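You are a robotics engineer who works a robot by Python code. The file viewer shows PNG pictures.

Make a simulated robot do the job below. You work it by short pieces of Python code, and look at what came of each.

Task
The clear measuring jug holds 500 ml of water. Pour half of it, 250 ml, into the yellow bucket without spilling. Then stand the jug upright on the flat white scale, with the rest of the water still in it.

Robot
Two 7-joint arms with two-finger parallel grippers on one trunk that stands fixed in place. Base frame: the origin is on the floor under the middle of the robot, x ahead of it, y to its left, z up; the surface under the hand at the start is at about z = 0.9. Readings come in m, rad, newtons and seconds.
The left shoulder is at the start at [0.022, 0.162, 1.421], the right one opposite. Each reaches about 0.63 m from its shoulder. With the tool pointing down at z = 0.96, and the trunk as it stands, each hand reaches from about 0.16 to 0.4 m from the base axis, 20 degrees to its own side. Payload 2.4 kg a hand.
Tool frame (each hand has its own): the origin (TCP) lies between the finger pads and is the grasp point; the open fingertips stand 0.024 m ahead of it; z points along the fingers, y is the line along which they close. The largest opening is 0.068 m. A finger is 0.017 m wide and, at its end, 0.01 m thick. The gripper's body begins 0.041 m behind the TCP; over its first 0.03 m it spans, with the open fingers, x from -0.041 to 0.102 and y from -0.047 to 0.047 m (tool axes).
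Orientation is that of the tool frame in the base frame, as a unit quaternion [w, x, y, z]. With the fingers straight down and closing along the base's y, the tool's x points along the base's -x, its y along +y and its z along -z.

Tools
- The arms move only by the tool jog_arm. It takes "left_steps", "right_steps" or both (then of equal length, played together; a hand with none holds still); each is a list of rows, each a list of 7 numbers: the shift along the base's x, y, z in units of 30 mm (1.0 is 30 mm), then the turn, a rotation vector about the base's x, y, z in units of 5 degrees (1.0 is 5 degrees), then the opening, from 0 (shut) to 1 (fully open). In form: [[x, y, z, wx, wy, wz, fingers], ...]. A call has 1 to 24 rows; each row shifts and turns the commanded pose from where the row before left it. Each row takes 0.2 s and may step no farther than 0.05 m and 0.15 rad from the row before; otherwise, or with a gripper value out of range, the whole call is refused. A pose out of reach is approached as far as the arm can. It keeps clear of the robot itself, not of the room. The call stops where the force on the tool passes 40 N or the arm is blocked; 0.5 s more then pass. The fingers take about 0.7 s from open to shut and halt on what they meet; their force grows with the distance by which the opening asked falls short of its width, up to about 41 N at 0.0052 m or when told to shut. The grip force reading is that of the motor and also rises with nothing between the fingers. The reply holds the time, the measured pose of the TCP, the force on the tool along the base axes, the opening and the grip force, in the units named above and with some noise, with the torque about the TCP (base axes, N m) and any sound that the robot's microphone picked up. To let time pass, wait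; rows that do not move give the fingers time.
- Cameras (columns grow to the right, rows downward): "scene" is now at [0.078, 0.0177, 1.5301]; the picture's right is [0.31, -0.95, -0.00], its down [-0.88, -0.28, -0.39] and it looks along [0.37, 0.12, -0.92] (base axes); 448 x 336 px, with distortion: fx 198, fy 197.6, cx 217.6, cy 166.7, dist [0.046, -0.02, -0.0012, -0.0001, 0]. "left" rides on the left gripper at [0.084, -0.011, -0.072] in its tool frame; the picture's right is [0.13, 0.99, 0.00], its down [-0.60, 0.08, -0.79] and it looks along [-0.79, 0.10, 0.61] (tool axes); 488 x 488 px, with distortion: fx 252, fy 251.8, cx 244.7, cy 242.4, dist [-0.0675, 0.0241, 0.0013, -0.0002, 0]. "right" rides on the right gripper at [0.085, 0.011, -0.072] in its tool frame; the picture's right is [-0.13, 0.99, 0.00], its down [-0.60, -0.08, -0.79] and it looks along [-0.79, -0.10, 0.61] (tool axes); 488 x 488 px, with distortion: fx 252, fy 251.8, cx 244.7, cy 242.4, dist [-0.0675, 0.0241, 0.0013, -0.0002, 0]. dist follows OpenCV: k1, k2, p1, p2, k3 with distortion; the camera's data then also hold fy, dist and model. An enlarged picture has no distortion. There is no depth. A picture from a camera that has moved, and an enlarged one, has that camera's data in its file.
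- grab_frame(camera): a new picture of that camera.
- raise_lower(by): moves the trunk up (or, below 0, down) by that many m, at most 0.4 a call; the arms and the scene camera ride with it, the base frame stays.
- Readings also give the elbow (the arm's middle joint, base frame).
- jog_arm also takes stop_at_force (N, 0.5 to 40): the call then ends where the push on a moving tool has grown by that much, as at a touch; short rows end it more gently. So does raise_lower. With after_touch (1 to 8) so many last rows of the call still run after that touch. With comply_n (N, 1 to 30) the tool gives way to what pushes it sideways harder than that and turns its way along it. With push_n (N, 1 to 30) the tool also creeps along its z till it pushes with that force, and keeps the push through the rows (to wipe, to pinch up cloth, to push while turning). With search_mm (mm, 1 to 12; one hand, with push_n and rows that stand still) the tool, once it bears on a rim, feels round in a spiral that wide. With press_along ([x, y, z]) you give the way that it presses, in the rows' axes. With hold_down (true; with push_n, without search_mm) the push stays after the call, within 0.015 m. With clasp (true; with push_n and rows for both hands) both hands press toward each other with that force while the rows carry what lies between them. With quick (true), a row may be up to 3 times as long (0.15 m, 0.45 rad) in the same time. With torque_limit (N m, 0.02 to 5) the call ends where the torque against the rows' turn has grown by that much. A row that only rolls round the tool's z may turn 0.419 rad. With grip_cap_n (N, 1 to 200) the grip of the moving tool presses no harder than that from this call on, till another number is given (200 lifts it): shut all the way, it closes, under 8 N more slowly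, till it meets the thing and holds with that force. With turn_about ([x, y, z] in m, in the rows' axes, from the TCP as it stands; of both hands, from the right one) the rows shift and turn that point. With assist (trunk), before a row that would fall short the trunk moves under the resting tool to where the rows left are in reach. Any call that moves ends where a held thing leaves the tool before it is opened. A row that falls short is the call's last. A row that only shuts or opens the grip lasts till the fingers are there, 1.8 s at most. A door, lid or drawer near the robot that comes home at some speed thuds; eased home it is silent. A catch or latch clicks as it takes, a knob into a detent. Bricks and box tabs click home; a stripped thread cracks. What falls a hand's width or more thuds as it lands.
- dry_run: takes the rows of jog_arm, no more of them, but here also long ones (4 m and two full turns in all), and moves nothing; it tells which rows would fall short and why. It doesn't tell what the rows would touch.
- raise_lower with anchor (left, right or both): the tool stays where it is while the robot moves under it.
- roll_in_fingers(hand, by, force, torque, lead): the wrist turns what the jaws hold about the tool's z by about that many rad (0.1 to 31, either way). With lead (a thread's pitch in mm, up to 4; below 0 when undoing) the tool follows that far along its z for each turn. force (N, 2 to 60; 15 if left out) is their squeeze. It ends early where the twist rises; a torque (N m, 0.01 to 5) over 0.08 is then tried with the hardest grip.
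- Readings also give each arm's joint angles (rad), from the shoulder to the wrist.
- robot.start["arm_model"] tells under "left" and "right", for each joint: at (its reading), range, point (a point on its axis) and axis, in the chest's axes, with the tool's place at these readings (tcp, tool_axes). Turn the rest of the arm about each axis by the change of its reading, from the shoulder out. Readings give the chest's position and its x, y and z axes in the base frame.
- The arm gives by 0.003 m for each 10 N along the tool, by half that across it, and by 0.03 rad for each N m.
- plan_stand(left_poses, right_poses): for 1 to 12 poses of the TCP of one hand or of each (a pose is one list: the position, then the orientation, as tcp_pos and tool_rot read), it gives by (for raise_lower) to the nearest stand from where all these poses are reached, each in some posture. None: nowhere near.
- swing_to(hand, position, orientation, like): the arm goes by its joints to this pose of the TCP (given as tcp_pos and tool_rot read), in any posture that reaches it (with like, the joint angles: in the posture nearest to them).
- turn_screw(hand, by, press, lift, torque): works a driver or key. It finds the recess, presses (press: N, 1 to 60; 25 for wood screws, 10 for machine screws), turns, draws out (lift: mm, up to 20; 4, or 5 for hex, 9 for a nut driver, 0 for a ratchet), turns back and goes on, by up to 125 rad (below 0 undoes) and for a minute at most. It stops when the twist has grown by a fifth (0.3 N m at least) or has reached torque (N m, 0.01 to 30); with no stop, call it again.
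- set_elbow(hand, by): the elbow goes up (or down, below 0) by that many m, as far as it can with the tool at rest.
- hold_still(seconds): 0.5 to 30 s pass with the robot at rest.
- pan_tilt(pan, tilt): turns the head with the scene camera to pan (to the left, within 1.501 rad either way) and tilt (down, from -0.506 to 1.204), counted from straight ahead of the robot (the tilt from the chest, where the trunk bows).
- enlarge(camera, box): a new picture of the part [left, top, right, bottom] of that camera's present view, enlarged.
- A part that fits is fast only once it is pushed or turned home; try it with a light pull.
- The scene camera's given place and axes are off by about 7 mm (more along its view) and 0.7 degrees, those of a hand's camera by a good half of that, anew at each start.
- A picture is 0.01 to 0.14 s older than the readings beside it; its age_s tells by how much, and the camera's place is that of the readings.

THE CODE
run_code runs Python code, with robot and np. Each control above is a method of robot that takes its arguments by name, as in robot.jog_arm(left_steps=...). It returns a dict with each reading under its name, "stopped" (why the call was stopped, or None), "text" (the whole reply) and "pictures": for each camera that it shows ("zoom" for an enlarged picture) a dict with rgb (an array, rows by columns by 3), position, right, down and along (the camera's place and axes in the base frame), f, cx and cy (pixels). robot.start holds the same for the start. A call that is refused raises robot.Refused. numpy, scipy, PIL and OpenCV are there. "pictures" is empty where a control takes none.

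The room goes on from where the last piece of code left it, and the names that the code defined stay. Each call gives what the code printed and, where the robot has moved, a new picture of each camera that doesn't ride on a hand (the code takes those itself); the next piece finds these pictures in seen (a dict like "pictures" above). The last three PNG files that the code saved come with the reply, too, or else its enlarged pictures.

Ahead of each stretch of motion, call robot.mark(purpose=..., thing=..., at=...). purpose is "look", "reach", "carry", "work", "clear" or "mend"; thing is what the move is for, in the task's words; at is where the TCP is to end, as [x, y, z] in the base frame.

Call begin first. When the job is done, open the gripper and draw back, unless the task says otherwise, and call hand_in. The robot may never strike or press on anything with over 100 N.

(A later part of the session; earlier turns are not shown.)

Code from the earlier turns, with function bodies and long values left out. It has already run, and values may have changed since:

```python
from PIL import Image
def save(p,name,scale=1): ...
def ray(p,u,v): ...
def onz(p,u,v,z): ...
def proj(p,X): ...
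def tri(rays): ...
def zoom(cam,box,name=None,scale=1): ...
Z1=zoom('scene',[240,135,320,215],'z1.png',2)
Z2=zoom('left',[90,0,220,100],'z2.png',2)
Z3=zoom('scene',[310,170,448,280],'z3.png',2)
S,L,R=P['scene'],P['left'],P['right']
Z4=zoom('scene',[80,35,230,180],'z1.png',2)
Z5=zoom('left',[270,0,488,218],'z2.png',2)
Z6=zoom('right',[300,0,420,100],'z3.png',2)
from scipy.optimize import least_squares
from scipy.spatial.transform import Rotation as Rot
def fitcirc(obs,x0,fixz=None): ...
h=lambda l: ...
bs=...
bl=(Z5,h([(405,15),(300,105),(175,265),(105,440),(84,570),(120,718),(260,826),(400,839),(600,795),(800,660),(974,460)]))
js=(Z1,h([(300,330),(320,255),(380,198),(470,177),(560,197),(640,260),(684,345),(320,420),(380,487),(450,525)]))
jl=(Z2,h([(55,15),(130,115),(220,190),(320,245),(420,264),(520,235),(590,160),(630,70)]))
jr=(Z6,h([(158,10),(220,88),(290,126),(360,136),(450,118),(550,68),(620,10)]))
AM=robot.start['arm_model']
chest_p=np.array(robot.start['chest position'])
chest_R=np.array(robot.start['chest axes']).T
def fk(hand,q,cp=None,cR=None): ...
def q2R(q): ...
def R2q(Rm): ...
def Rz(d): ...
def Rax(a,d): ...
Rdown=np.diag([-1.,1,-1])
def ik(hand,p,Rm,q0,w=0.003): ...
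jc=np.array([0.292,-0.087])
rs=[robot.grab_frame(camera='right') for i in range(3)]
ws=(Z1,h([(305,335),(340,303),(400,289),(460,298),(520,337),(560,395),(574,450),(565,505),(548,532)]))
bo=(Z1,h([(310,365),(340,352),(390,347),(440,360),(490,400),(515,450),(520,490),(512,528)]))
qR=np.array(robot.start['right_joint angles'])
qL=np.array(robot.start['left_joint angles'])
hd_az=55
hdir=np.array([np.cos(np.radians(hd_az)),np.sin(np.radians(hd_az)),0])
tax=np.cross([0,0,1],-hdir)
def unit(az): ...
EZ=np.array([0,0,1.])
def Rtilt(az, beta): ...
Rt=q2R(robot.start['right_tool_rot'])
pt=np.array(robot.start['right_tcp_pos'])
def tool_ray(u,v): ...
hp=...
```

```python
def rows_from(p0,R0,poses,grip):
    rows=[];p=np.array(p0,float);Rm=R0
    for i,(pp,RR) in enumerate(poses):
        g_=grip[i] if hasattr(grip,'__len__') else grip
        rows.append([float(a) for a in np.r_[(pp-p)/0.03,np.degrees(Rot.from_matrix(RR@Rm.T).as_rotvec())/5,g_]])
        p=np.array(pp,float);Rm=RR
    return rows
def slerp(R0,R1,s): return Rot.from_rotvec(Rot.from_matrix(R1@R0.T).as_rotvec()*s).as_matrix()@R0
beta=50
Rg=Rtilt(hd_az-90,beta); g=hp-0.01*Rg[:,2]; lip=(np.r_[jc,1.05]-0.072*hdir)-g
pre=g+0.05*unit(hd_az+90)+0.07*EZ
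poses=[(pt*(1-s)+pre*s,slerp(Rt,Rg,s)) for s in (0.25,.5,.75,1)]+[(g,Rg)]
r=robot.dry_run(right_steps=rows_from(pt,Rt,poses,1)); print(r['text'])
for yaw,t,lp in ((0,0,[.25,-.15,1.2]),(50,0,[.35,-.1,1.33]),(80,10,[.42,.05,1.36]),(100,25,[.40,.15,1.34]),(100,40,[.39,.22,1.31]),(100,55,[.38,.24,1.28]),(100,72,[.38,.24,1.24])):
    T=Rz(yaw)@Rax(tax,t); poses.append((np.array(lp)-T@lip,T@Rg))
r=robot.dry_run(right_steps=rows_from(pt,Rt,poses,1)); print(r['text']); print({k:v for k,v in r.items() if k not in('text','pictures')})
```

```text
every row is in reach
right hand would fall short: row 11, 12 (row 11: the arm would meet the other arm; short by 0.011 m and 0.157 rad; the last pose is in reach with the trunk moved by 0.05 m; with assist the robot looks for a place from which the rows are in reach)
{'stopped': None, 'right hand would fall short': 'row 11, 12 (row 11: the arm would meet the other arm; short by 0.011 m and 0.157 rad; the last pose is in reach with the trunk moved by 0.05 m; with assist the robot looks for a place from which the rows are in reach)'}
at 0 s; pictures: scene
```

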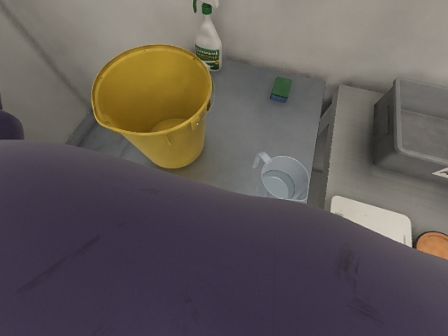

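```python
plL=np.array(robot.start['left_tcp_pos']); RL0=q2R(robot.start['left_tool_rot'])
def mj(n): 
    s=np.arange(1,n+1)/n; return 3*s**2-2*s**3
def bez(P,s):
    P=[np.array(p,float) for p in P]
    while len(P)>1: P=[a*(1-s)+b*s for a,b in zip(P[:-1],P[1:])]
    return P[0]
parkp=np.array([0.20,0.48,1.40]); parkR=Rtilt(-65,8)
hover=g-0.08*Rg[:,2]
def first(n):
    Lp=[(bez([plL,[0.36,0.32,1.41],parkp],s),slerp(RL0,parkR,s)) for s in mj(n)]
    Rp=[(bez([pt,hover+[0.02,-0.03,0.16],hover],s),slerp(Rt,Rg,s)) for s in mj(n)]
    return Lp,Rp
Lp,Rp=first(8)
q=qL.copy()
for p_,R_ in Lp: q,e=ik('left',p_,R_,q)
print(q,e,fk('left',q)[2][[3,5]])
Rp=Rp+[(g,Rg)]
for yaw,t,lp in ((0,0,[.25,-.15,1.2]),(50,0,[.35,-.1,1.33]),(80,10,[.42,.05,1.36]),(100,25,[.40,.15,1.34]),(100,40,[.40,.24,1.31]),(100,55,[.40,.25,1.28]),(100,72,[.40,.25,1.23]),(100,40,[.40,.24,1.31]),(100,0,[.42,.15,1.37]),(85,0,[.38,-.15,1.3])):
    T=Rz(yaw)@Rax(tax,t); Rp.append((np.array(lp)-T@lip,T@Rg))
for yaw in (20,35,50,70):
    T=Rz(yaw);p=np.array([.265,-.375,0])+T@(g-np.r_[jc,0])+0.02*EZ
    Rp2=Rp+[(p+0.08*EZ,T@Rg),(p,T@Rg),(p-0.06*(T@Rg)[:,2],T@Rg)]
    Lp2=Lp+[Lp[-1]]*(len(Rp2)-len(Lp))
    r=robot.dry_run(left_steps=rows_from(plL,RL0,Lp2,1),right_steps=rows_from(pt,Rt,Rp2,.5)); print(yaw,len(Rp2),r['text'])
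```

```text
[ 1.3345  1.6875 -0.718   2.23   -1.3452  2.0071 -3.002 ] 0.21485702970779832 [[0.016  0.4017 1.4432]
 [0.1843 0.3024 1.5492]]
20 22 left hand would fall short: row 4, 5, 6, 7, 8, 9, 10, 11, 12, 13, 14, 15, 16, 17, 18, 19, 20, 21, 22 (row 4: the arm would meet the robot's body; short by 0.032 m and 0.087 rad; another posture of the arm reaches the last pose; with assist the robot looks for a place from which the rows are in reach)
right hand would fall short: row 19, 20, 21, 22 (row 19: joint 4 at its end (1 is at the shoulder); short by 0.097 m and 0.087 rad; another posture of the arm reaches the last pose; with assist the robot looks for a place from which the rows are in reach)
35 22 left hand would fall short: row 4, 5, 6, 7, 8, 9, 10, 11, 12, 13, 14, 15, 16, 17, 18, 19, 20, 21, 22 (row 4: the arm would meet the robot's body; short by 0.032 m and 0.087 rad; another posture of the arm reaches the last pose; with assist the robot looks for a place from which the rows are in reach)
right hand would fall short: row 19, 20, 21, 22 (row 19: joint 4 at its end (1 is at the shoulder); short by 0.097 m and 0.087 rad; another posture of the arm reaches the last pose; with assist the robot looks for a place from which the rows are in reach)
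50 22 left hand would fall short: row 4, 5, 6, 7, 8, 9, 10, 11, 12, 13, 14, 15, 16, 17, 18, 19, 20, 21, 22 (row 4: the arm would meet the robot's body; short by 0.032 m and 0.087 rad; another posture of the arm reaches the last pose; with assist the robot looks for a place from which the rows are in reach)
right hand would fall short: row 19, 20, 21, 22 (row 19: joint 4 at its end (1 is at the shoulder); short by 0.097 m and 0.087 rad; another posture of the arm reaches the last pose; with assist the robot looks for a place from which the rows are in reach)
70 22 left hand would fall short: row 4, 5, 6, 7, 8, 9, 10, 11, 12, 13, 14, 15, 16, 17, 18, 19, 20, 21, 22 (row 4: the arm would meet the robot's body; short by 0.032 m and 0.087 rad; another posture of the arm reaches the last pose; with assist the robot looks for a place from which the rows are in reach)
right hand would fall short: row 19, 20, 21, 22 (row 19: joint 4 at its end (1 is at the shoulder); short by 0.097 m and 0.087 rad; another posture of the arm reaches the last pose; with assist the robot looks for a place from which the rows are in reach)
at 0 s; pictures: scene
```

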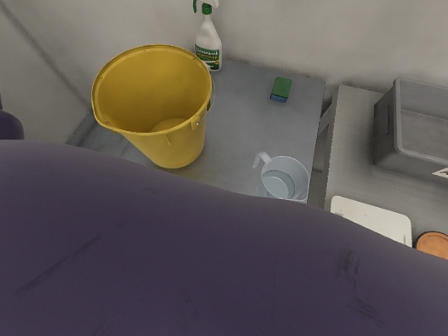

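```python
CAM={}
for hd,pp in (('left',L),('right',R)):
    Rr=q2R(robot.start[hd+'_tool_rot']);p0=np.array(robot.start[hd+'_tcp_pos'])
    CAM[hd]=dict(position=Rr.T@(pp['position']-p0),right=Rr.T@pp['right'],down=Rr.T@pp['down'],along=Rr.T@pp['along'])
def camat(hd,p,Rm):
    c=CAM[hd]; return dict(position=p+Rm@c['position'],right=Rm@c['right'],down=Rm@c['down'],along=Rm@c['along'],f=252,cx=244.7,cy=242.4)
tg=np.array([[.40,.25,1.25],[.24,.32,1.26],[.32,.28,1.38],[.30,.29,1.2]])
rg=np.array(AM['left']['range'])
def cost(q):
    p,Rm,pts=fk('left',q); c=camat('left',p,Rm); X=tg-c['position']; X=X/np.linalg.norm(X,axis=1)[:,None]
    au=np.degrees(np.arctan2(X@c['right'],X@c['along'])); av=np.degrees(np.arctan2(X@c['down'],X@c['along']))
    r=[np.maximum(0,np.abs(au)-25)*.1,np.maximum(0,av-5)*.1,np.maximum(0,-40-av)*.1]
    body=np.array([p+0.024*Rm[:,2],p,c['position'],pts[3],pts[4],pts[5],pts[6]])
    r.append(30*np.maximum(0,0.2-np.linalg.norm(body-[.26,.29,1.34],axis=1)))
    r.append(30*np.maximum(0,0.2-np.linalg.norm(body-[.24,.18,1.43],axis=1)))
    r.append(30*np.maximum(0,1.27-body[[0,1,2,5,6],2])); r.append(30*np.maximum(0,0.42-body[[0,1,2,5,6],1]))
    r.append(0.15*(q-qL))
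    return np.concatenate(r)
rng=np.random.default_rng(0); sols=[]
for i in range(14):
    q0=np.clip(qL+rng.normal(size=7)*(0.3 if i<2 else 1.3),rg[:,0]+.16,rg[:,1]-.16)
    s=least_squares(cost,q0,bounds=(rg[:,0]+.15,rg[:,1]-.15),max_nfev=60); sols.append((s.cost,s.x))
sols.sort(key=lambda a:a[0])
for c_,q in sols[:8]:
    p,Rm,pts=fk('left',q); c=camat('left',p,Rm); print(round(c_,3),q,'tcp',p,'z',Rm[:,2],'x',Rm[:,0],'cam',c['position'],'elb',pts[3])
```

```text
0.02 [ 2.0985  1.4001 -1.2387  0.8728 -1.09    1.8571 -1.2676] tcp [0.2964 0.4337 1.4965] z [ 0.6043 -0.5722 -0.5545] x [ 0.1618 -0.5933  0.7886] cam [0.2747 0.4302 1.6051] elb [0.0738 0.3936 1.4612]
0.02 [ 2.0712  1.4096 -1.2083  0.8842 -1.0847  1.8499 -1.2619] tcp [0.2958 0.4338 1.4965] z [ 0.6105 -0.5746 -0.5451] x [ 0.1571 -0.5868  0.7944] cam [0.2732 0.4311 1.6049] elb [0.0723 0.3942 1.4593]
0.021 [ 2.0963  1.3583 -1.1931  0.8086 -1.0865  1.8284 -1.2231] tcp [0.306  0.4338 1.5118] z [ 0.6467 -0.5819 -0.4931] x [ 0.1567 -0.5314  0.8325] cam [0.2805 0.4368 1.6196] elb [0.0813 0.3907 1.4667]
0.025 [ 2.3267  1.4223 -1.3892  0.939  -1.0298  1.693  -1.083 ] tcp [0.2996 0.4327 1.545 ] z [ 0.7482 -0.5318 -0.3967] x [ 0.1313 -0.4675  0.8742] cam [0.2637 0.4383 1.6497] elb [0.063  0.3948 1.4664]
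0.029 [ 2.3654  1.4062 -1.455   0.9879 -1.1137  1.6728 -0.8979] tcp [0.3094 0.4312 1.5381] z [ 0.7464 -0.4596 -0.4813] x [ 0.3034 -0.4088  0.8607] cam [0.2875 0.4374 1.6466] elb [0.0652 0.3938 1.4696]
0.032 [ 1.6366  1.9351 -0.9593  1.2202 -0.68    1.8568 -2.1637] tcp [0.1692 0.4412 1.4763] z [ 0.629  -0.6245 -0.4629] x [-0.5032 -0.781   0.3699] cam [0.0879 0.42   1.5485] elb [-0.0443  0.3933  1.4327]
0.036 [ 1.6401  1.9772 -0.9885  1.2471 -0.6833  1.8571 -2.4347] tcp [0.1601 0.4429 1.4682] z [ 0.6274 -0.6092 -0.485 ] x [-0.6223 -0.7667  0.1579] cam [0.0676 0.4199 1.5247] elb [-0.0536  0.3905  1.4312]
0.107 [ 2.8171  0.6498  0.4844  1.5238  0.8231  1.8571 -0.6621] tcp [-0.0937  0.4199  1.4735] z [ 0.2482 -0.0002 -0.9687] x [-0.4469  0.8872 -0.1147] cam [-0.1576  0.49    1.5308] elb [0.0592 0.3165 1.6021]
at 0 s; pictures: none, as the robot has not moved
```

```python
def cost2(q):
    p,Rm,pts=fk('left',q); c=camat('left',p,Rm)
    body=np.array([p+0.024*Rm[:,2]+0.045*Rm[:,1],p+0.024*Rm[:,2]-0.045*Rm[:,1]])
    return np.r_[cost(q),4*(c['position']-[.27,.56,1.44]),30*np.maximum(0,0.19-(body-[.32,.28,1.3])@unit(65))]
sols=[]
for i in range(10):
    q0=np.clip(qL+rng.normal(size=7)*(0.3 if i<3 else 1.0),rg[:,0]+.16,rg[:,1]-.16)
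    s=least_squares(cost2,q0,bounds=(rg[:,0]+[.15,.15,.15,.6,.15,.15,.15],rg[:,1]-.15),max_nfev=60) if q0[3]>0.7 else None
    if s: sols.append((s.cost,s.x))
sols.sort(key=lambda a:a[0])
for c_,q in sols[:6]:
    p,Rm,pts=fk('left',q); c=camat('left',p,Rm); print(round(c_,3),q,'tcp',p,'z',Rm[:,2],'x',Rm[:,0],'cam',c['position'],'elb',pts[3], proj(c,np.r_[tg,[[.3,-.06,1.0],[.265,-.375,.92]]]).round().tolist())
Ry=Rg
for yaw in (-20,0,20,40):
    T=Rz(yaw);p=np.array([.265,-.375,0])+T@(g-np.r_[jc,0])+0.02*EZ
    q,e=ik('right',p,T@Rg,np.array([ 0.6,0.7,-1.7,1.7,-2.2,1.4,-1.2]));print('scale',yaw,p,q,e,fk('right',q)[2][[3,5]].ravel())
```

```text
0.089 [ 1.8568  1.5037 -1.3893  0.6349 -1.0777  1.6093 -0.112 ] tcp [0.2858 0.5273 1.3842] z [ 0.6903 -0.3454 -0.6357] x [0.6492 0.6837 0.3335] cam [0.288  0.6158 1.4507] elb [0.0605 0.399  1.4375] [[306.0, 178.0], [248.0, 265.0], [363.0, 250.0], [245.0, 218.0], [259.0, 229.0], [278.0, 247.0]]
0.089 [ 1.8568  1.5037 -1.3893  0.6349 -1.0777  1.6093 -0.112 ] tcp [0.2858 0.5273 1.3842] z [ 0.6903 -0.3454 -0.6357] x [0.6492 0.6837 0.3335] cam [0.288  0.6158 1.4507] elb [0.0605 0.399  1.4375] [[306.0, 178.0], [248.0, 265.0], [363.0, 250.0], [245.0, 218.0], [259.0, 229.0], [278.0, 247.0]]
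0.089 [ 1.8568  1.5037 -1.3893  0.6349 -1.0777  1.6093 -0.112 ] tcp [0.2858 0.5273 1.3842] z [ 0.6903 -0.3454 -0.6358] x [0.6492 0.6837 0.3335] cam [0.288  0.6158 1.4507] elb [0.0605 0.399  1.4375] [[306.0, 178.0], [248.0, 265.0], [363.0, 250.0], [245.0, 218.0], [259.0, 229.0], [278.0, 247.0]]
0.089 [ 1.8568  1.5037 -1.3893  0.6349 -1.0777  1.6093 -0.112 ] tcp [0.2858 0.5273 1.3842] z [ 0.6903 -0.3454 -0.6358] x [0.6492 0.6837 0.3335] cam [0.288  0.6158 1.4507] elb [0.0605 0.399  1.4375] [[306.0, 178.0], [248.0, 265.0], [363.0, 250.0], [245.0, 218.0], [259.0, 229.0], [278.0, 247.0]]
0.089 [ 1.8568  1.5037 -1.3893  0.6349 -1.0777  1.6093 -0.112 ] tcp [0.2858 0.5273 1.3842] z [ 0.6903 -0.3454 -0.6358] x [0.6492 0.6837 0.3335] cam [0.288  0.6158 1.4507] elb [0.0605 0.399  1.4375] [[306.0, 178.0], [248.0, 265.0], [363.0, 250.0], [245.0, 218.0], [259.0, 229.0], [278.0, 247.0]]
0.09 [ 1.6699  1.5082 -1.1669  0.6364 -1.0965  1.6183 -0.1196] tcp [0.2845 0.5275 1.3854] z [ 0.6999 -0.3504 -0.6225] x [0.6468 0.6805 0.3442] cam [0.286  0.6162 1.4518] elb [0.0595 0.3993 1.4353] [[304.0, 177.0], [247.0, 265.0], [362.0, 247.0], [244.0, 218.0], [258.0, 229.0], [278.0, 247.0]]
scale -20 [ 0.3396 -0.3155  1.0314] [ 1.0336  0.7713 -2.0648  1.4591 -2.8623  1.2703 -0.6779] 0.00016595442774682218 [ 0.1753 -0.3126  1.3136  0.2669 -0.2113  1.1382]
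scale 0 [ 0.3147 -0.2936  1.0314] [ 1.2967  0.641  -2.5656  1.6471 -2.8623  1.2064 -0.496 ] 0.02506846480525306 [ 0.2075 -0.2941  1.3447  0.2325 -0.2026  1.1436]
scale 20 [ 0.2839 -0.2815  1.0314] [-0.4253  0.2632  0.1996  1.7812 -2.8623  0.5329 -3.002 ] 0.016407195637211994 [-0.0516 -0.2296  1.2022  0.1585 -0.2668  1.1396]
scale 40 [ 0.2508 -0.2807  1.0314] [-0.605   0.687  -0.0379  1.7952 -2.8623  0.2593 -2.7788] 0.0002828448134112343 [-0.0639 -0.3133  1.2545  0.1243 -0.292   1.1382]
at 0 s; pictures: none, as the robot has not moved
```

```python
_,parkR,_=fk('left',sols[0][1]); U_,_,V_=np.linalg.svd(parkR); parkR=U_@V_
parkp=np.array([0.28,0.52,1.39])
def first(n):
    Lp=[(bez([plL,[0.42,0.30,1.41],parkp],s),slerp(RL0,parkR,s)) for s in mj(n)]
    Rp=[(bez([pt,hover+[0.03,-0.04,0.15],hover],s),slerp(Rt,Rg,s)) for s in mj(n)]
    return Lp,Rp
Lp,Rp=first(6)
q=qL.copy()
for p_,R_ in Lp: q,e=ik('left',p_,R_,q); print(q,round(e,4))
Rp=Rp+[(g,Rg)]
for yaw,t,lp in ((10,0,[.27,-.15,1.15]),(55,0,[.40,-.08,1.31]),(85,10,[.45,.05,1.36]),(100,25,[.42,.15,1.34]),(100,40,[.40,.24,1.31]),(100,55,[.40,.25,1.28]),(100,72,[.40,.25,1.23]),(100,40,[.40,.24,1.31]),(90,10,[.45,.10,1.37]),(40,0,[.39,-.13,1.28]),(0,0,[.3,-.28,1.2])):
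    T=Rz(yaw)@Rax(tax,t); Rp.append((np.array(lp)-T@lip,T@Rg))
for yaw in (-20,-35):
    T=Rz(yaw);p=np.array([.265,-.375,0])+T@(g-np.r_[jc,0])+0.02*EZ
    Rp2=Rp+[(p+0.05*EZ,T@Rg),(p,T@Rg),(p-0.06*(T@Rg)[:,2],T@Rg)]
    Lp2=Lp+[Lp[-1]]*(len(Rp2)-len(Lp))
    r=robot.dry_run(left_steps=rows_from(plL,RL0,Lp2,1),right_steps=rows_from(pt,Rt,Rp2,.5)); print(yaw,len(Rp2),r['text'])
q=qR.copy()
for p_,R_ in Rp2: q,e=ik('right',p_,R_,q); print(p_,q,round(e,4))
```

```text
[ 1.979   0.5426 -1.3462  1.5723 -1.2851  2.0071 -2.1979] 0.0
[ 1.9585  0.8265 -1.379   1.7375 -1.5237  1.9412 -2.8437] 0.0
[ 2.7832  1.0138 -2.5656  2.2075 -1.8212  1.2431 -3.002 ] 0.0806
[ 2.3596  1.3692 -2.5656  2.0352 -2.8623  0.812  -3.002 ] 0.1906
[ 1.8349  1.1461 -2.5656  0.0349 -2.8623 -1.7338 -3.002 ] 0.0987
[ 1.8758  1.1999 -2.5656  0.0349 -2.8623 -1.7879 -3.002 ] 0.1234
-20 21 left hand would fall short: row 3, 4, 5, 6, 7, 8, 9, 10, 11, 12, 13, 14, 15, 16, 17, 18, 19, 20, 21 (row 3: joint 7 at its end (1 is at the shoulder); short by 0.089 m and 0.489 rad; another posture of the arm reaches the last pose; with assist the robot looks for a place from which the rows are in reach)
right hand would fall short: row 13, 14, 15 (row 13: the arm would meet the other arm; short by 0.024 m and 0.244 rad; another posture of the arm reaches the last pose; with assist the robot looks for a place from which the rows are in reach)
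-35 21 left hand would fall short: row 3, 4, 5, 6, 7, 8, 9, 10, 11, 12, 13, 14, 15, 16, 17, 18, 19, 20, 21 (row 3: joint 7 at its end (1 is at the shoulder); short by 0.089 m and 0.489 rad; another posture of the arm reaches the last pose; with assist the robot looks for a place from which the rows are in reach)
right hand would fall short: row 13, 14, 15 (row 13: the arm would meet the other arm; short by 0.024 m and 0.244 rad; another posture of the arm reaches the last pose; with assist the robot looks for a place from which the rows are in reach)
[ 0.3465 -0.2022  1.4078] [ 2.033   0.8865 -1.5787  1.6434 -1.3087  1.8613 -2.3098] 0.0
[ 0.3356 -0.1306  1.3281] [ 1.8765  0.7918 -1.6419  2.0091 -1.5492  1.6152 -1.788 ] 0.0001
[ 0.3214 -0.0564  1.2324] [ 1.6258  0.4491 -1.7896  2.0937 -2.0105  1.6072 -1.1757] 0.0001
[ 0.307  -0.0036  1.1459] [ 1.3654  0.0765 -1.981   1.8302 -2.3385  1.7158 -0.8017] 0.0
[0.296  0.0226 1.0855] [ 1.1428 -0.165  -2.1223  1.4609 -2.493   1.7454 -0.6481] 0.0
[0.2915 0.0295 1.0629] [ 1.0399 -0.2543 -2.1796  1.2702 -2.5419  1.7337 -0.6107] 0.0
[ 0.3417 -0.0056  1.0114] [ 0.9377 -0.2337 -2.249   0.8924 -2.6028  1.407  -0.7206] 0.0001
[0.3353 0.004  1.1114] [ 1.2856 -0.0572 -2.1595  1.5902 -2.5541  1.6655 -0.7204] 0.0001
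[0.3372 0.0751 1.2714] [ 1.7803  0.1361 -1.9312  2.0746 -2.4647  1.3101 -1.282 ] 0.0001
[0.3149 0.1556 1.351 ] [ 1.8693  0.1552 -1.7014  1.9061 -2.0819  0.8035 -1.8495] 0.0001
[0.2654 0.2155 1.3757] [ 1.7449  0.0189 -1.523   1.7232 -1.7036  0.6823 -2.2163] 0.0001
[0.2589 0.2992 1.3879] [ 1.6166 -0.3192 -1.3996  1.2455 -1.5005  0.6797 -2.409 ] 0.0001
[0.2819 0.2985 1.3948] [ 1.464  -0.3429 -1.2429  1.0733 -1.3185  0.7405 -2.6154] 0.0001
[0.3174 0.2819 1.3771] [ 1.2852 -0.3603 -1.0636  0.8585 -1.1316  0.8589 -2.8596] 0.0001
[0.2589 0.2992 1.3879] [ 1.5326 -0.3377 -1.3059  1.2431 -1.6149  0.7681 -2.4107] 0.0001
[0.3062 0.1934 1.361 ] [ 1.6317  0.0208 -1.4394  1.7566 -2.074   0.999  -2.1344] 0.0001
[0.3695 0.036  1.2414] [ 1.4002  0.2447 -1.7081  1.9644 -2.6685  1.5722 -1.4415] 0.0001
[ 0.391  -0.1396  1.1614] [ 1.2063  0.5576 -1.7602  1.8364 -2.7782  1.6898 -1.0973] 0.0
[ 0.3524 -0.3368  1.0814] [ 1.007   0.8506 -1.7386  1.4857 -2.7265  1.4733 -0.8435] 0.0
[ 0.3524 -0.3368  1.0314] [ 0.9035  0.7107 -1.7571  1.2174 -2.7614  1.3263 -0.7965] 0.0
[ 0.3367 -0.2937  1.07  ] [ 0.9619  0.7624 -1.7446  1.5457 -2.7435  1.5977 -0.7471] 0.0
at 0 s; pictures: scene
```

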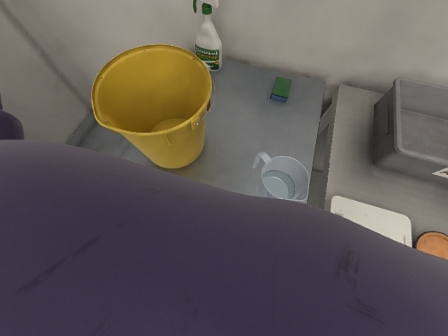

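```python
fl=lambda v:[float(a) for a in v]
robot.mark(purpose="clear",thing="space over the yellow bucket",at=fl(parkp))
r=robot.swing_to(hand='left',position=fl(parkp),orientation=R2q(parkR),like=fl(sols[0][1])); print(r['text']); last=r
L2=robot.grab_frame(camera='left')['pictures']['left']; save(L2,'left.png',2)
```

```text
clock: 2.9
left_tcp_pos: [0.2791, 0.5189, 1.391]
left_tool_rot: [0.305, 0.856, 0.293, 0.297]
left_ft_force: [0.5, 0.8, 0.0]
left_torque: [-0.01, 0.05, 0.01]
left_gripper_width: 0.0681
left_grasp_force: 0.0
left_joint angles: [1.719, 1.604, -1.234, 0.829, -1.073, 1.59, -0.014]
left_elbow: [0.0359, 0.3999, 1.4343]
right_tcp_pos: [0.3501, -0.2298, 1.4416]
right_tool_rot: [-0.001, 0.0, 1.0, 0.0]
right_ft_force: [-1.0, 0.3, 0.7]
right_torque: [-0.01, -0.04, -0.01]
right_gripper_width: 0.068
right_grasp_force: 0.0
right_joint angles: [2.098, 0.876, -1.56, 1.44, -1.274, 2.012, -2.508]
right_elbow: [0.1714, -0.3278, 1.509]
trunk travel left (down, up): [-0.633, 0.216]
chest position: [0.0063, 0.003, 1.4214]
chest axes: [[0.9999, 0.0, -0.0103], [0.0, 1.0, -0.0015], [0.0103, 0.0015, 0.9999]]
head pan, tilt: [0.314, 1.164]
at 3 s; pictures: scene, left.png
```

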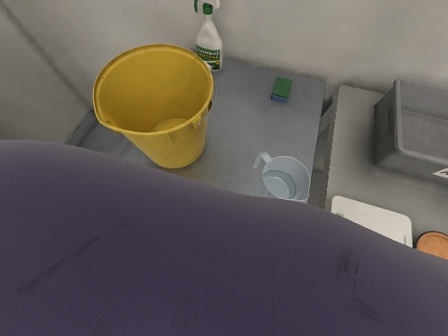

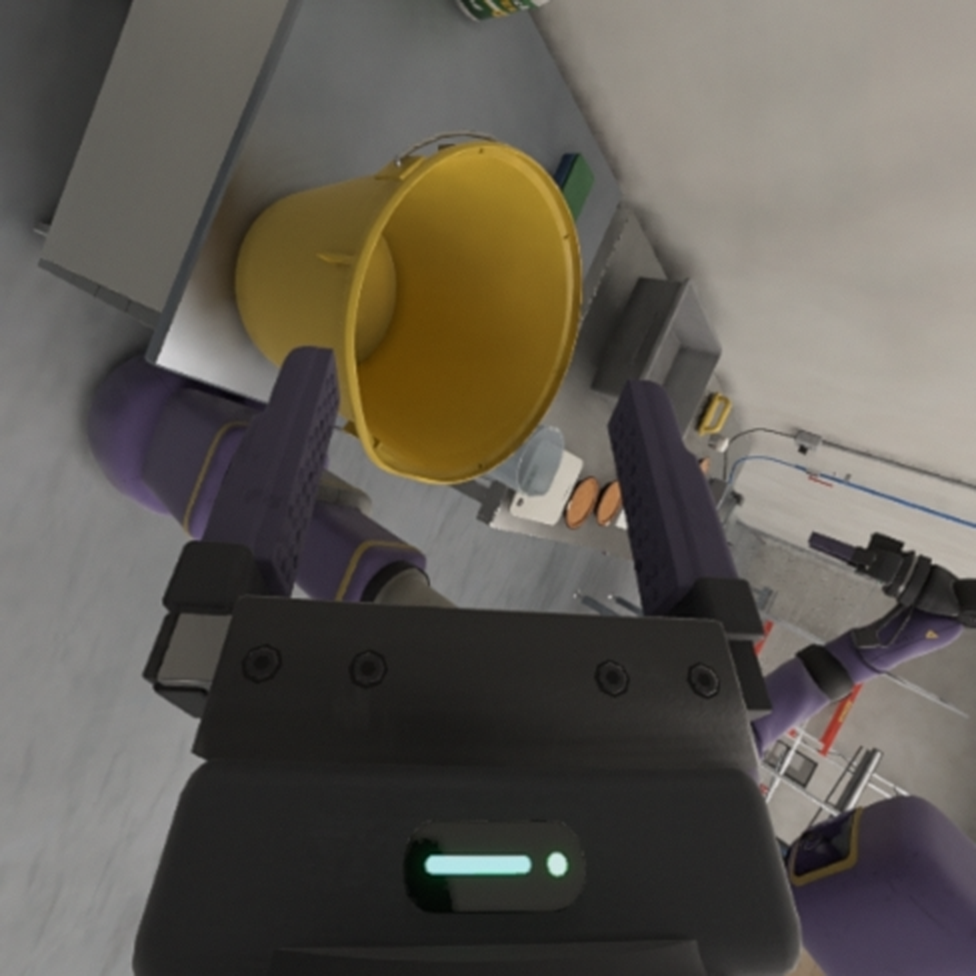

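```python
Z7=zoom('left',[225,195,307,277],'z1.png',2)
Z8=zoom('left',[110,55,305,250],'z2.png',2)
```

```text
at 3 s; pictures: z1.png, z2.png
```

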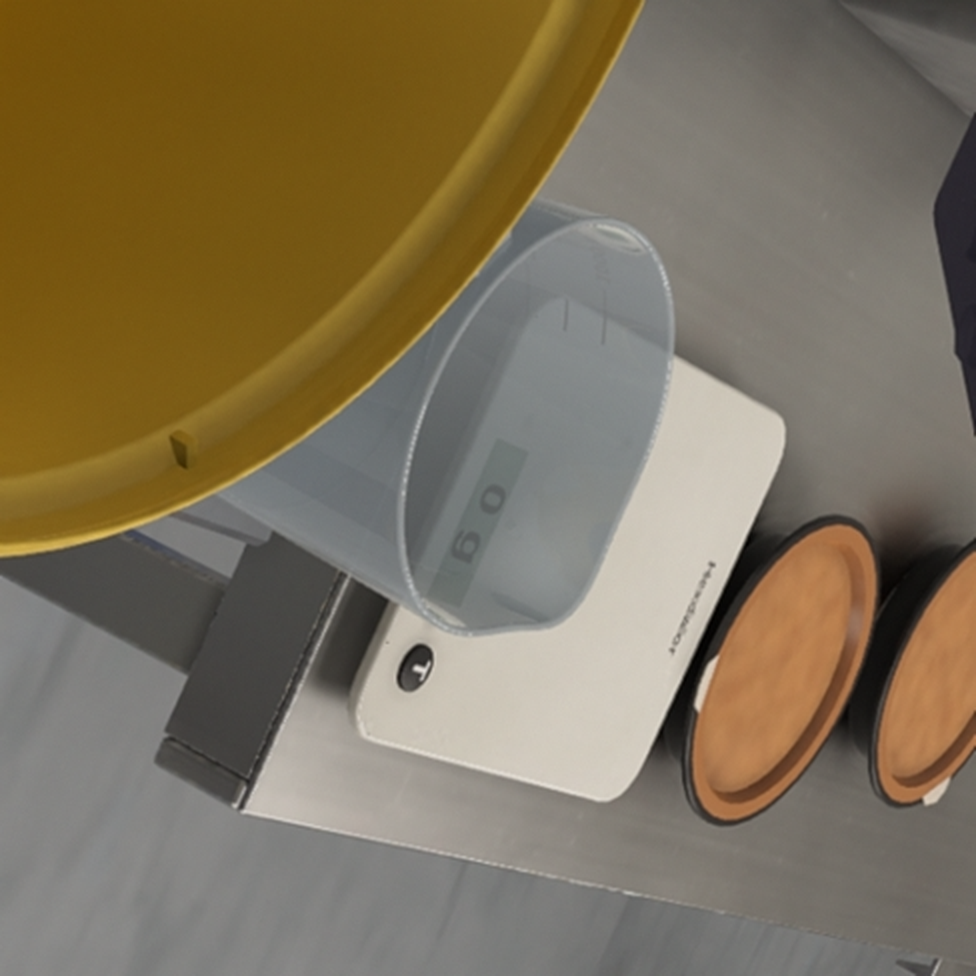

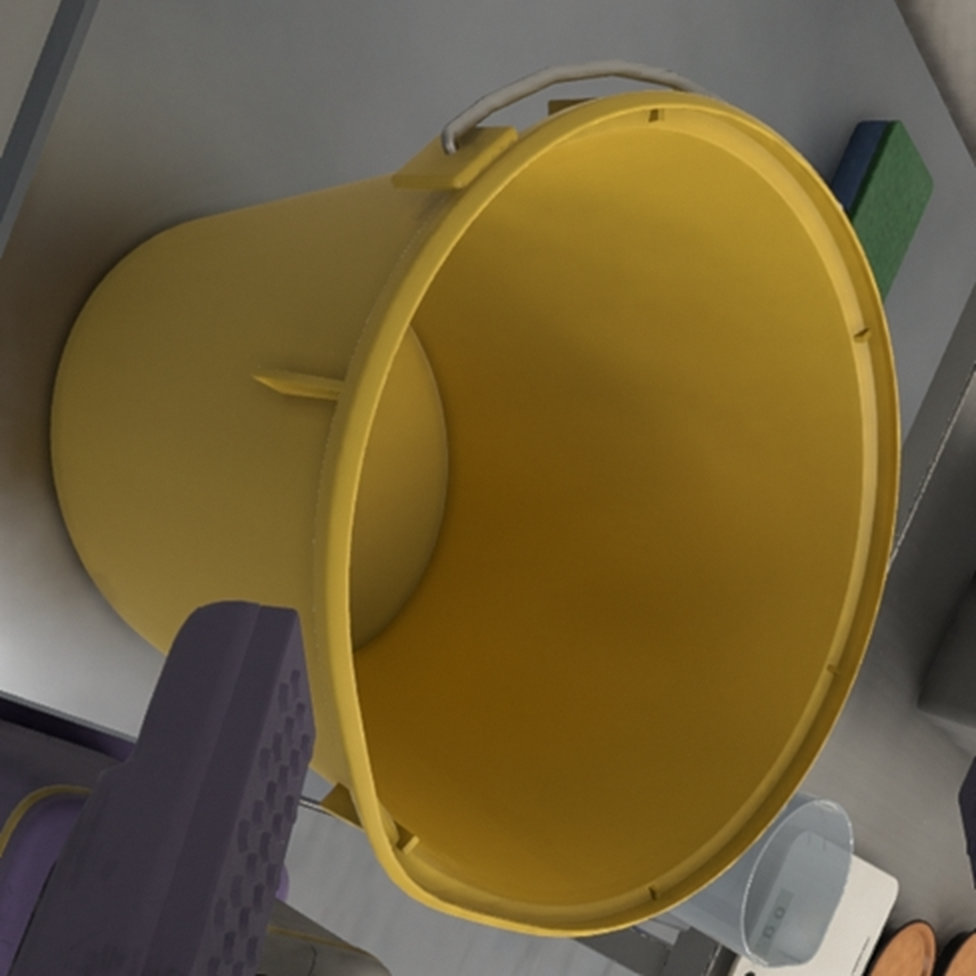

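```python
for pp,nm in ((S,'scene'),(Z1,'scene'),(Z3,'scene'),(Z4,'scene'),(L,'left'),(Z2,'left'),(Z5,'left'),(L2,'left'),(Z7,'left'),(Z8,'left'),(R,'right'),(Z6,'right')): pp['cam']=nm
def corr(p,e):
    Rc=np.stack([p['right'],p['down'],p['along']],1); Rn=Rc@Rot.from_rotvec(e[3:]).as_matrix()
    o=dict(p); o.update(position=p['position']+Rc@e[:3],right=Rn[:,0],down=Rn[:,1],along=Rn[:,2]); return o
bl2=(Z8,h([(330,520),(350,400),(400,270),(480,170),(580,108),(670,90),(760,120),(850,215),(893,340),(900,460),(875,620),(810,775),(700,890),(600,932)]))
jl2=(Z7,h([(403,540),(410,450),(440,365),(490,290),(550,237),(605,220),(650,245),(671,310),(665,390),(645,455)]))
bb_s=(Z4,h([(440,585),(480,607),(530,611),(590,595),(640,560),(665,520)]))
bb_l=(Z8,h([(150,240),(100,285),(65,350),(51,430),(60,510),(95,585),(140,636)]))
circ={'brim':([bs,bl,bl2],'b'),'bbase':([bb_s,bb_l],'b'),'jrim':([js,jl,jr,jl2],'j'),'jbot':([bo],'j'),'jwat':([ws],'j')}
pts={'htip':[(Z1,231,274),(Z2,820,142)],'750':[(Z1,548,290),(Z2,298,129)],
 'tc':[(S,652,160),(R,552,395)],'t2c':[(S,679,170),(R,516,400),(L,253,384),(L2,633,212)],
 'scFR':[(Z3,619,278),(R,239,51),(Z7,783,420)],'scFL':[(Z3,180,160),(R,448,12),(Z7,552,298)],
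 'disp1':[(Z3,186,255),(Z7,501,438)],'disp2':[(Z3,236,269),(Z7,530,454)],'H':[(Z3,596,400),(Z7,711,563)],
 'pin':[(Z4,638,404),(Z5,184,190)],'rib1':[(Z4,625,106),(Z5,207,778),(Z8,863,335)],'rib2':[(Z4,402,69),(Z5,526,789),(Z8,656,116)],
 'l1000':[(Z1,607,287),(Z2,190,105),(Z7,605,290)]}
def bundle(circ,pts):
    names=list(pts); cn=list(circ)
    def cray(p,u,v):
        o,d=ray(p,u,v); Rc=np.stack([p['right'],p['down'],p['along']],1); return (['scene','left','right'].index(p['cam']),o,Rc,Rc.T@d)
    PR={k:[cray(p,u/2,v/2) for p,u,v in pts[k]] for k in names}
    CR={k:[cray(p,u,v) for p,l in circ[k][0] for u,v in l] for k in cn}
    X0=[tri([ray(p,u/2,v/2) for p,u,v in pts[k]])[0] for k in names]
    init={'brim':[1.18,.135],'bbase':[.91,.1],'jrim':[1.05,.058],'jbot':[.91,.05],'jwat':[.97,.053]}
    x0=np.r_[np.zeros(18),[.37,.27,.295,-.09],np.concatenate([init.get(k,[.95,.05]) for k in cn]),np.concatenate(X0)]
    sig=np.r_[[.005,.005,.009],[.009]*3,[.003,.003,.005],[.005]*3,[.003,.003,.005],[.005]*3]
    def res(x):
        E=x[:18].reshape(3,6); RE=[Rot.from_rotvec(e[3:]).as_matrix() for e in E]; out=[x[:18]/sig]
        def w(c): i,o,Rc,dc=c; return o+Rc@E[i,:3],Rc@RE[i]@dc
        for n,k in enumerate(cn):
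            c=x[18:20] if circ[k][1]=='b' else x[20:22]; z,rr=x[22+2*n:24+2*n]
            for cr in CR[k]:
                o,d=w(cr); X=o+d*(z-o[2])/d[2]; rad=np.r_[X[:2]-c,0]; dist=np.linalg.norm(rad); tan=np.cross(EZ,rad/dist); nn=np.cross(tan,d); nn/=np.linalg.norm(nn)
                out.append([(dist-rr)*abs(nn@rad/dist)/0.002])
        o0=22+2*len(cn)
        for n,k in enumerate(names):
            X=x[o0+3*n:o0+3*n+3]
            for cr in PR[k]:
                o,d=w(cr); out.append(np.cross(X-o,d)/np.linalg.norm(X-o)/0.003)
        return np.concatenate(out)
    s=least_squares(res,x0); x=s.x; o0=22+2*len(cn)
    print('cost',s.cost,'max',np.abs(s.fun).max());print(x[:18].reshape(3,6)); print('bucket',x[18:20],'jug',x[20:22])
    for n,k in enumerate(cn): print(k,x[22+2*n:24+2*n])
    for n,k in enumerate(names): print(k,x[o0+3*n:o0+3*n+3])
    return dict(zip(['scene','left','right'],x[:18].reshape(3,6))),x
EC,xb=bundle(circ,pts)
C=lambda p: corr(p,EC[p['cam']])
for z in (0.92,):
    for nm,uv in dict(NL=(360,728),NR=(617,797),FR=(783,420),FL=(552,298),T=(415,668),d3=(460,608),logoEnd=(671,652)).items(): print(nm,onz(C(Z7),uv[0]/2,uv[1]/2,z))
print('table front corner',onz(C(L2),157/2,362/2,0.9),onz(C(Z7),243/2,812/2,0.9))
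print('spout',tri([ray(C(Z1),660/2,535/2),ray(C(Z7),565/2,622/2)]))
print('pot',fitcirc([(C(Z3),h([(653,460),(680,400),(760,367),(830,380),(890,412)])),(C(Z7),h([(835,516),(880,570),(850,700),(780,800),(725,825),(684,770),(720,630),(780,545)]))],[.25,-.53,1.,.06]))
```

```text
cost 17.152126160531168 max 1.6252972455395278
[[-0.0055  0.0049  0.0087  0.0028 -0.0002 -0.0035]
 [ 0.0026  0.0005  0.0022 -0.0081  0.0008 -0.0023]
 [-0.0005  0.0005  0.0013  0.0012 -0.0001 -0.0017]]
bucket [0.3737 0.2823] jug [ 0.2962 -0.0862]
brim [1.1616 0.1403]
bbase [0.9037 0.1051]
jrim [1.0423 0.059 ]
jbot [0.9174 0.0485]
jwat [0.9618 0.0534]
htip [ 0.3435 -0.0081  0.9396]
750 [ 0.3454 -0.1111  0.9969]
tc [ 0.8277 -0.1952  0.9044]
t2c [ 0.8345 -0.2545  0.8964]
scFR [ 0.3439 -0.4734  0.9142]
scFL [ 0.3427 -0.2719  0.9099]
disp1 [ 0.2912 -0.2751  0.9146]
disp2 [ 0.2914 -0.299   0.9143]
H [ 0.2824 -0.4674  0.9111]
pin [0.3127 0.1498 1.148 ]
rib1 [0.4967 0.2254 1.1523]
rib2 [0.4834 0.3591 1.1527]
l1000 [ 0.3402 -0.1239  1.02  ]
NL [ 0.1817 -0.2609  0.92  ]
NR [ 0.182  -0.4592  0.92  ]
FR [ 0.3447 -0.4549  0.92  ]
FL [ 0.3424 -0.2606  0.92  ]
T [ 0.2072 -0.2778  0.92  ]
d3 [ 0.2322 -0.2889  0.92  ]
logoEnd [ 0.2437 -0.4498  0.92  ]
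table front corner [0.2298 0.4177 0.9   ] [ 0.1388 -0.2459  0.9   ]
spout (array([ 0.2518, -0.1426,  1.0427]), [0.0022284747413139376, 0.0022284747413139675])
pot (array([ 0.2524, -0.5597,  0.9171,  0.0724]), np.float64(0.0014934091877362582))
at 3 s; pictures: none, as the robot has not moved
```

```python
jc=xb[20:22].copy(); hd_az=55.5; hdir=unit(hd_az); wdir=unit(hd_az+90); tax=np.cross(EZ,-hdir)
def onplane(p,u,v,p0,n):
    o,d=ray(p,u,v); return o+d*((np.array(p0)-o)@n)/(d@n)
for pp,l in ((Z1,[(353,211),(325,185),(300,160),(278,160),(258,195),(245,235),(233,265)]),(Z2,[(610,140),(680,215),(745,290),(775,280),(795,215),(818,160)])):
    for u,v in l:
        X=onplane(C(pp),u/2,v/2,np.r_[jc,0],wdir); print((u,v),round((X-np.r_[jc,0])@hdir,4),round(X[2],4))
Z9=zoom('left',[395,240,488,333],'z1.png',2)
Z10=zoom('right',[90,270,420,488],'z2.png',2)
```

```text
(353, 211) 0.0618 1.0393
(325, 185) 0.0745 1.0377
(300, 160) 0.0863 1.0371
(278, 160) 0.0937 1.0255
(258, 195) 0.0956 0.9952
(245, 235) 0.0942 0.9633
(233, 265) 0.094 0.9356
(610, 140) 0.0601 1.0403
(680, 215) 0.0761 1.0425
(745, 290) 0.0919 1.0473
(775, 280) 0.096 1.0268
(795, 215) 0.094 0.9784
(818, 160) 0.0932 0.927
at 3 s; pictures: z1.png, z2.png
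```

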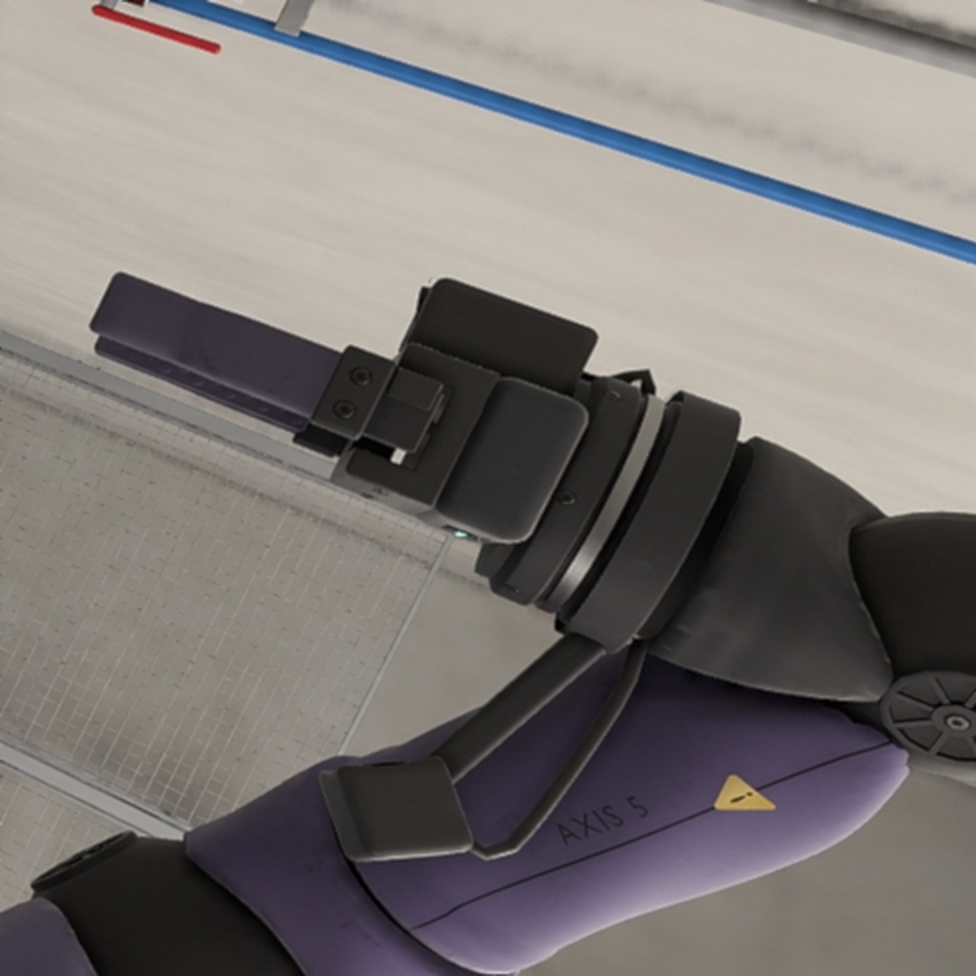

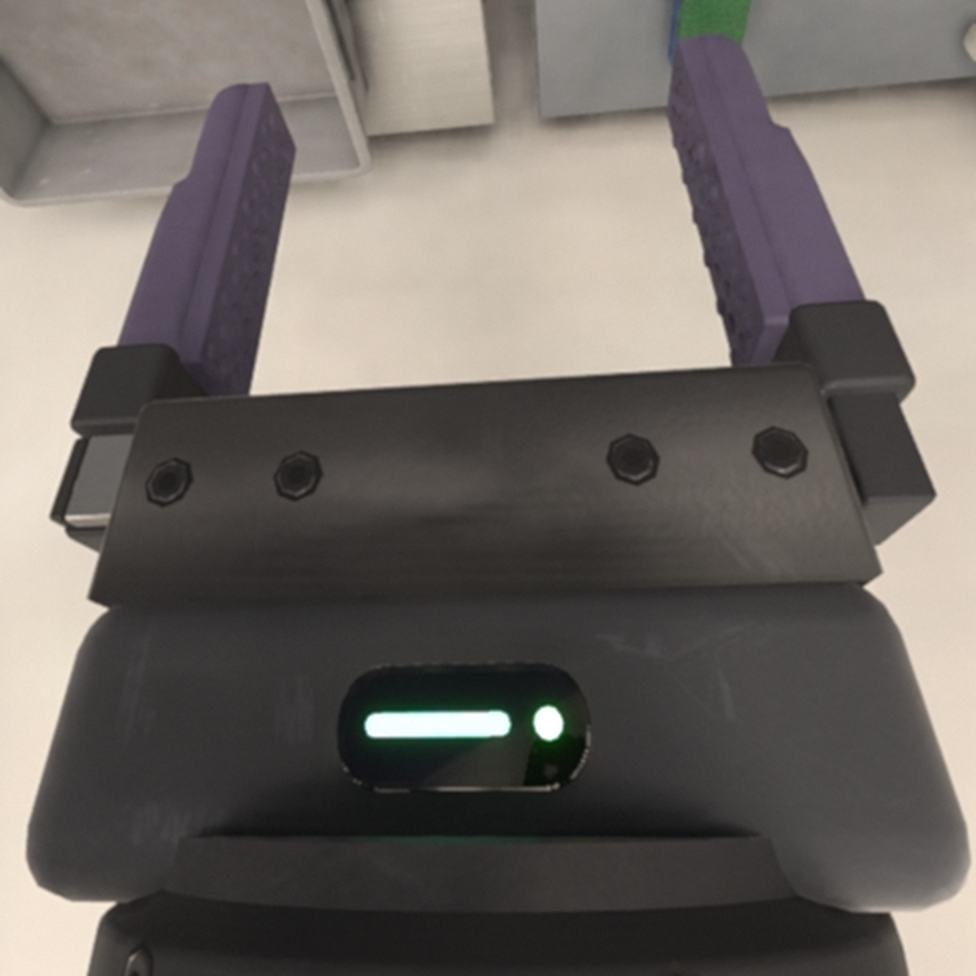

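```python
def pose(r,hd='right'): return np.array(r[hd+'_tcp_pos']),q2R(r[hd+'_tool_rot'])
def chk(rows):
    a=np.array(rows); return len(a),np.linalg.norm(a[:,:3],axis=1).max()*.03,np.radians(np.linalg.norm(a[:,3:6],axis=1).max()*5)
def brief(r): print({k:r[k] for k in r if k.startswith('right') or k in('clock','stopped','chest position') or 'sound' in k})
beta=50; Rg=Rtilt(hd_az-90,beta)
hp=np.r_[jc,0.99]+0.094*hdir; g=hp-0.008*Rg[:,2]; hover=g-0.075*Rg[:,2]
p0,R0=pose(last)
Rp=[(bez([p0,hover+[0.0,-0.02,0.16],hover],s),slerp(R0,Rg,s)) for s in mj(18)]
rows=rows_from(p0,R0,Rp,np.linspace(1,0.44,18)); print(chk(rows))
d=robot.dry_run(right_steps=rows+rows_from(hover,Rg,[(g,Rg)],.44)); print(d['text'])
if 'every row' in d['text']:
    robot.mark(purpose="reach",thing="clear measuring jug",at=fl(g))
    last=robot.jog_arm(right_steps=rows); brief(last); print(hover)
    R2=robot.grab_frame(camera='right')['pictures']['right']; R2['cam']='right'; save(R2,'right.png',2)
```

```text
(18, np.float64(0.04272248453391538), np.float64(0.08720148368072504))
every row is in reach
{'stopped': None, 'clock': 7.3, 'right_tcp_pos': [0.2956, 0.0262, 1.0433], 'right_tool_rot': [0.403, 0.267, 0.866, -0.125], 'right_ft_force': [0.4, -0.2, 0.2], 'right_torque': [-0.03, 0.0, -0.01], 'right_gripper_width': 0.03, 'right_grasp_force': 0.1, 'right_joint angles': [1.042, -0.278, -2.286, 1.22, -2.496, 1.644, -0.557], 'right_elbow': [0.2036, -0.0801, 1.293], "right joints allow a turn about the tool's z of": [3.665, -2.443], 'chest position': [0.005, 0.0059, 1.421]}
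[0.297  0.0272 1.0434]
at 7 s; pictures: scene, right.png
```

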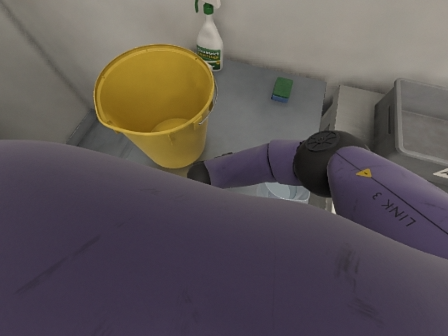

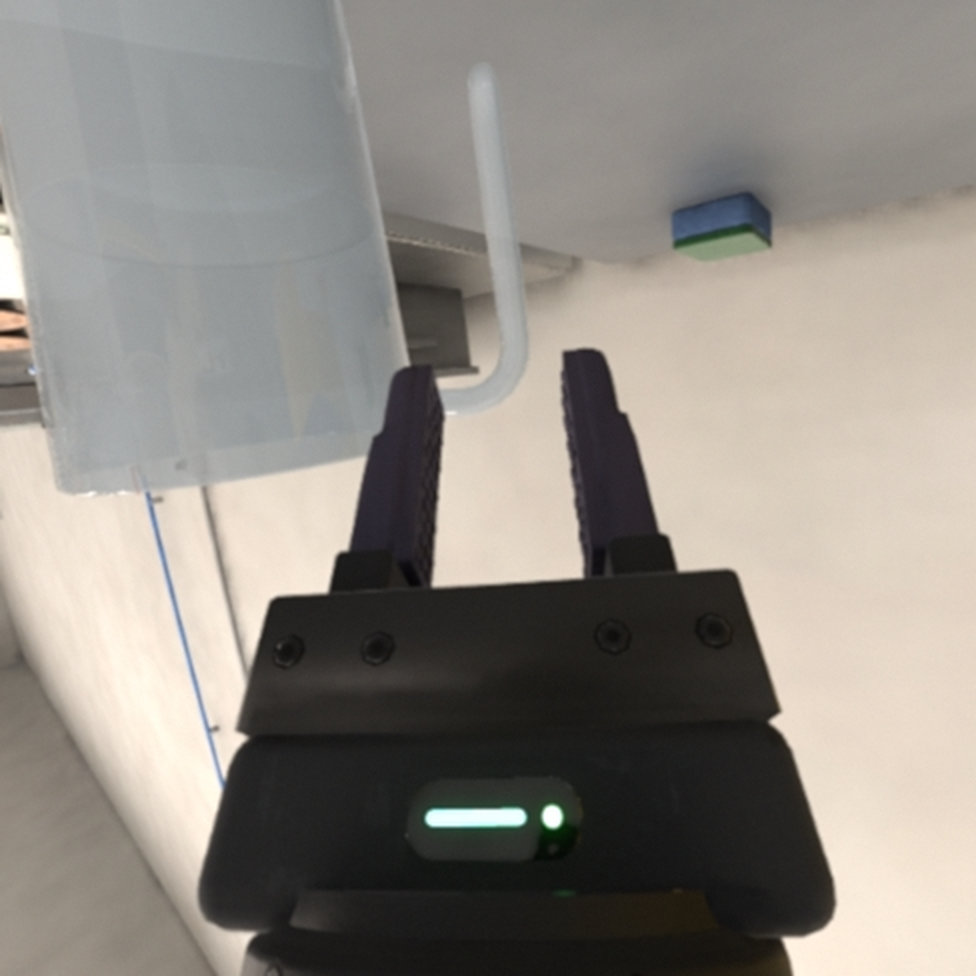

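```python
from PIL import ImageDraw
Z11=zoom('right',[0,0,280,280],'z1.png',2); Z11['cam']='right'
Z12=zoom('right',[160,140,340,320],'z3.png',2); Z12['cam']='right'
def circle(c,z,r,n=72): a=np.linspace(0,2*np.pi,n); return np.stack([c[0]+r*np.cos(a),c[1]+r*np.sin(a),np.full(n,z)],1)
def overlay(p,curves,name,sc=2,img=None):
    im=Image.fromarray((p['rgb'] if img is None else img).astype('uint8')); im=im.resize((im.width*sc,im.height*sc),Image.LANCZOS); d=ImageDraw.Draw(im)
    for cv in curves:
        for u,v in proj(p,cv)*sc: d.ellipse([u-1,v-1,u+1,v+1],fill=(255,0,0))
    im.save(name)
bar=np.array([np.r_[jc,z]+0.094*hdir for z in np.arange(.93,1.041,.01)])
overlay(C(Z11),[circle(jc,1.0423,.059),circle(jc,.9618,.0534),circle(jc,.903,.049),bar],'z2.png')
tare=[]
for i in range(3):
    r=robot.hold_still(seconds=1.0); tare.append(r['right_ft_force']+r['right_torque']); print(tare[-1])
print(r['text'])
```

```text
[0.3, -0.6, 0.6, 0.06, -0.01, 0.02]
[-0.3, 0.2, -0.6, 0.03, 0.0, 0.02]
[0.0, 0.0, 0.1, 0.0, -0.03, -0.01]
clock: 10.3
left_tcp_pos: [0.2807, 0.5204, 1.3896]
left_tool_rot: [0.305, 0.856, 0.292, 0.297]
left_ft_force: [-0.6, -0.2, -0.2]
left_mean force: [0.01, 0.05, -0.02]
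left_torque: [0.02, 0.02, 0.0]
left_gripper_width: 0.0681
left_grasp_force: 0.1
left_joint angles: [1.719, 1.611, -1.234, 0.852, -1.072, 1.583, -0.002]
left_elbow: [0.0356, 0.4023, 1.4336]
right_tcp_pos: [0.297, 0.0254, 1.044]
right_tool_rot: [0.403, 0.267, 0.866, -0.125]
right_ft_force: [0.0, 0.0, 0.1]
right_mean force: [0.05, 0.02, -0.02]
right_torque: [0.0, -0.03, -0.01]
right_gripper_width: 0.03
right_grasp_force: 0.2
right_joint angles: [1.045, -0.276, -2.286, 1.227, -2.494, 1.648, -0.555]
right_elbow: [0.2079, -0.0726, 1.2916]
trunk travel left (down, up): [-0.633, 0.216]
chest position: [0.005, 0.0058, 1.421]
chest axes: [[0.9999, 0.0, -0.0101], [0.0, 1.0, -0.0037], [0.0101, 0.0037, 0.9999]]
head pan, tilt: [0.314, 1.164]
at 10 s; pictures: scene, z1.png, z3.png, z2.png
```

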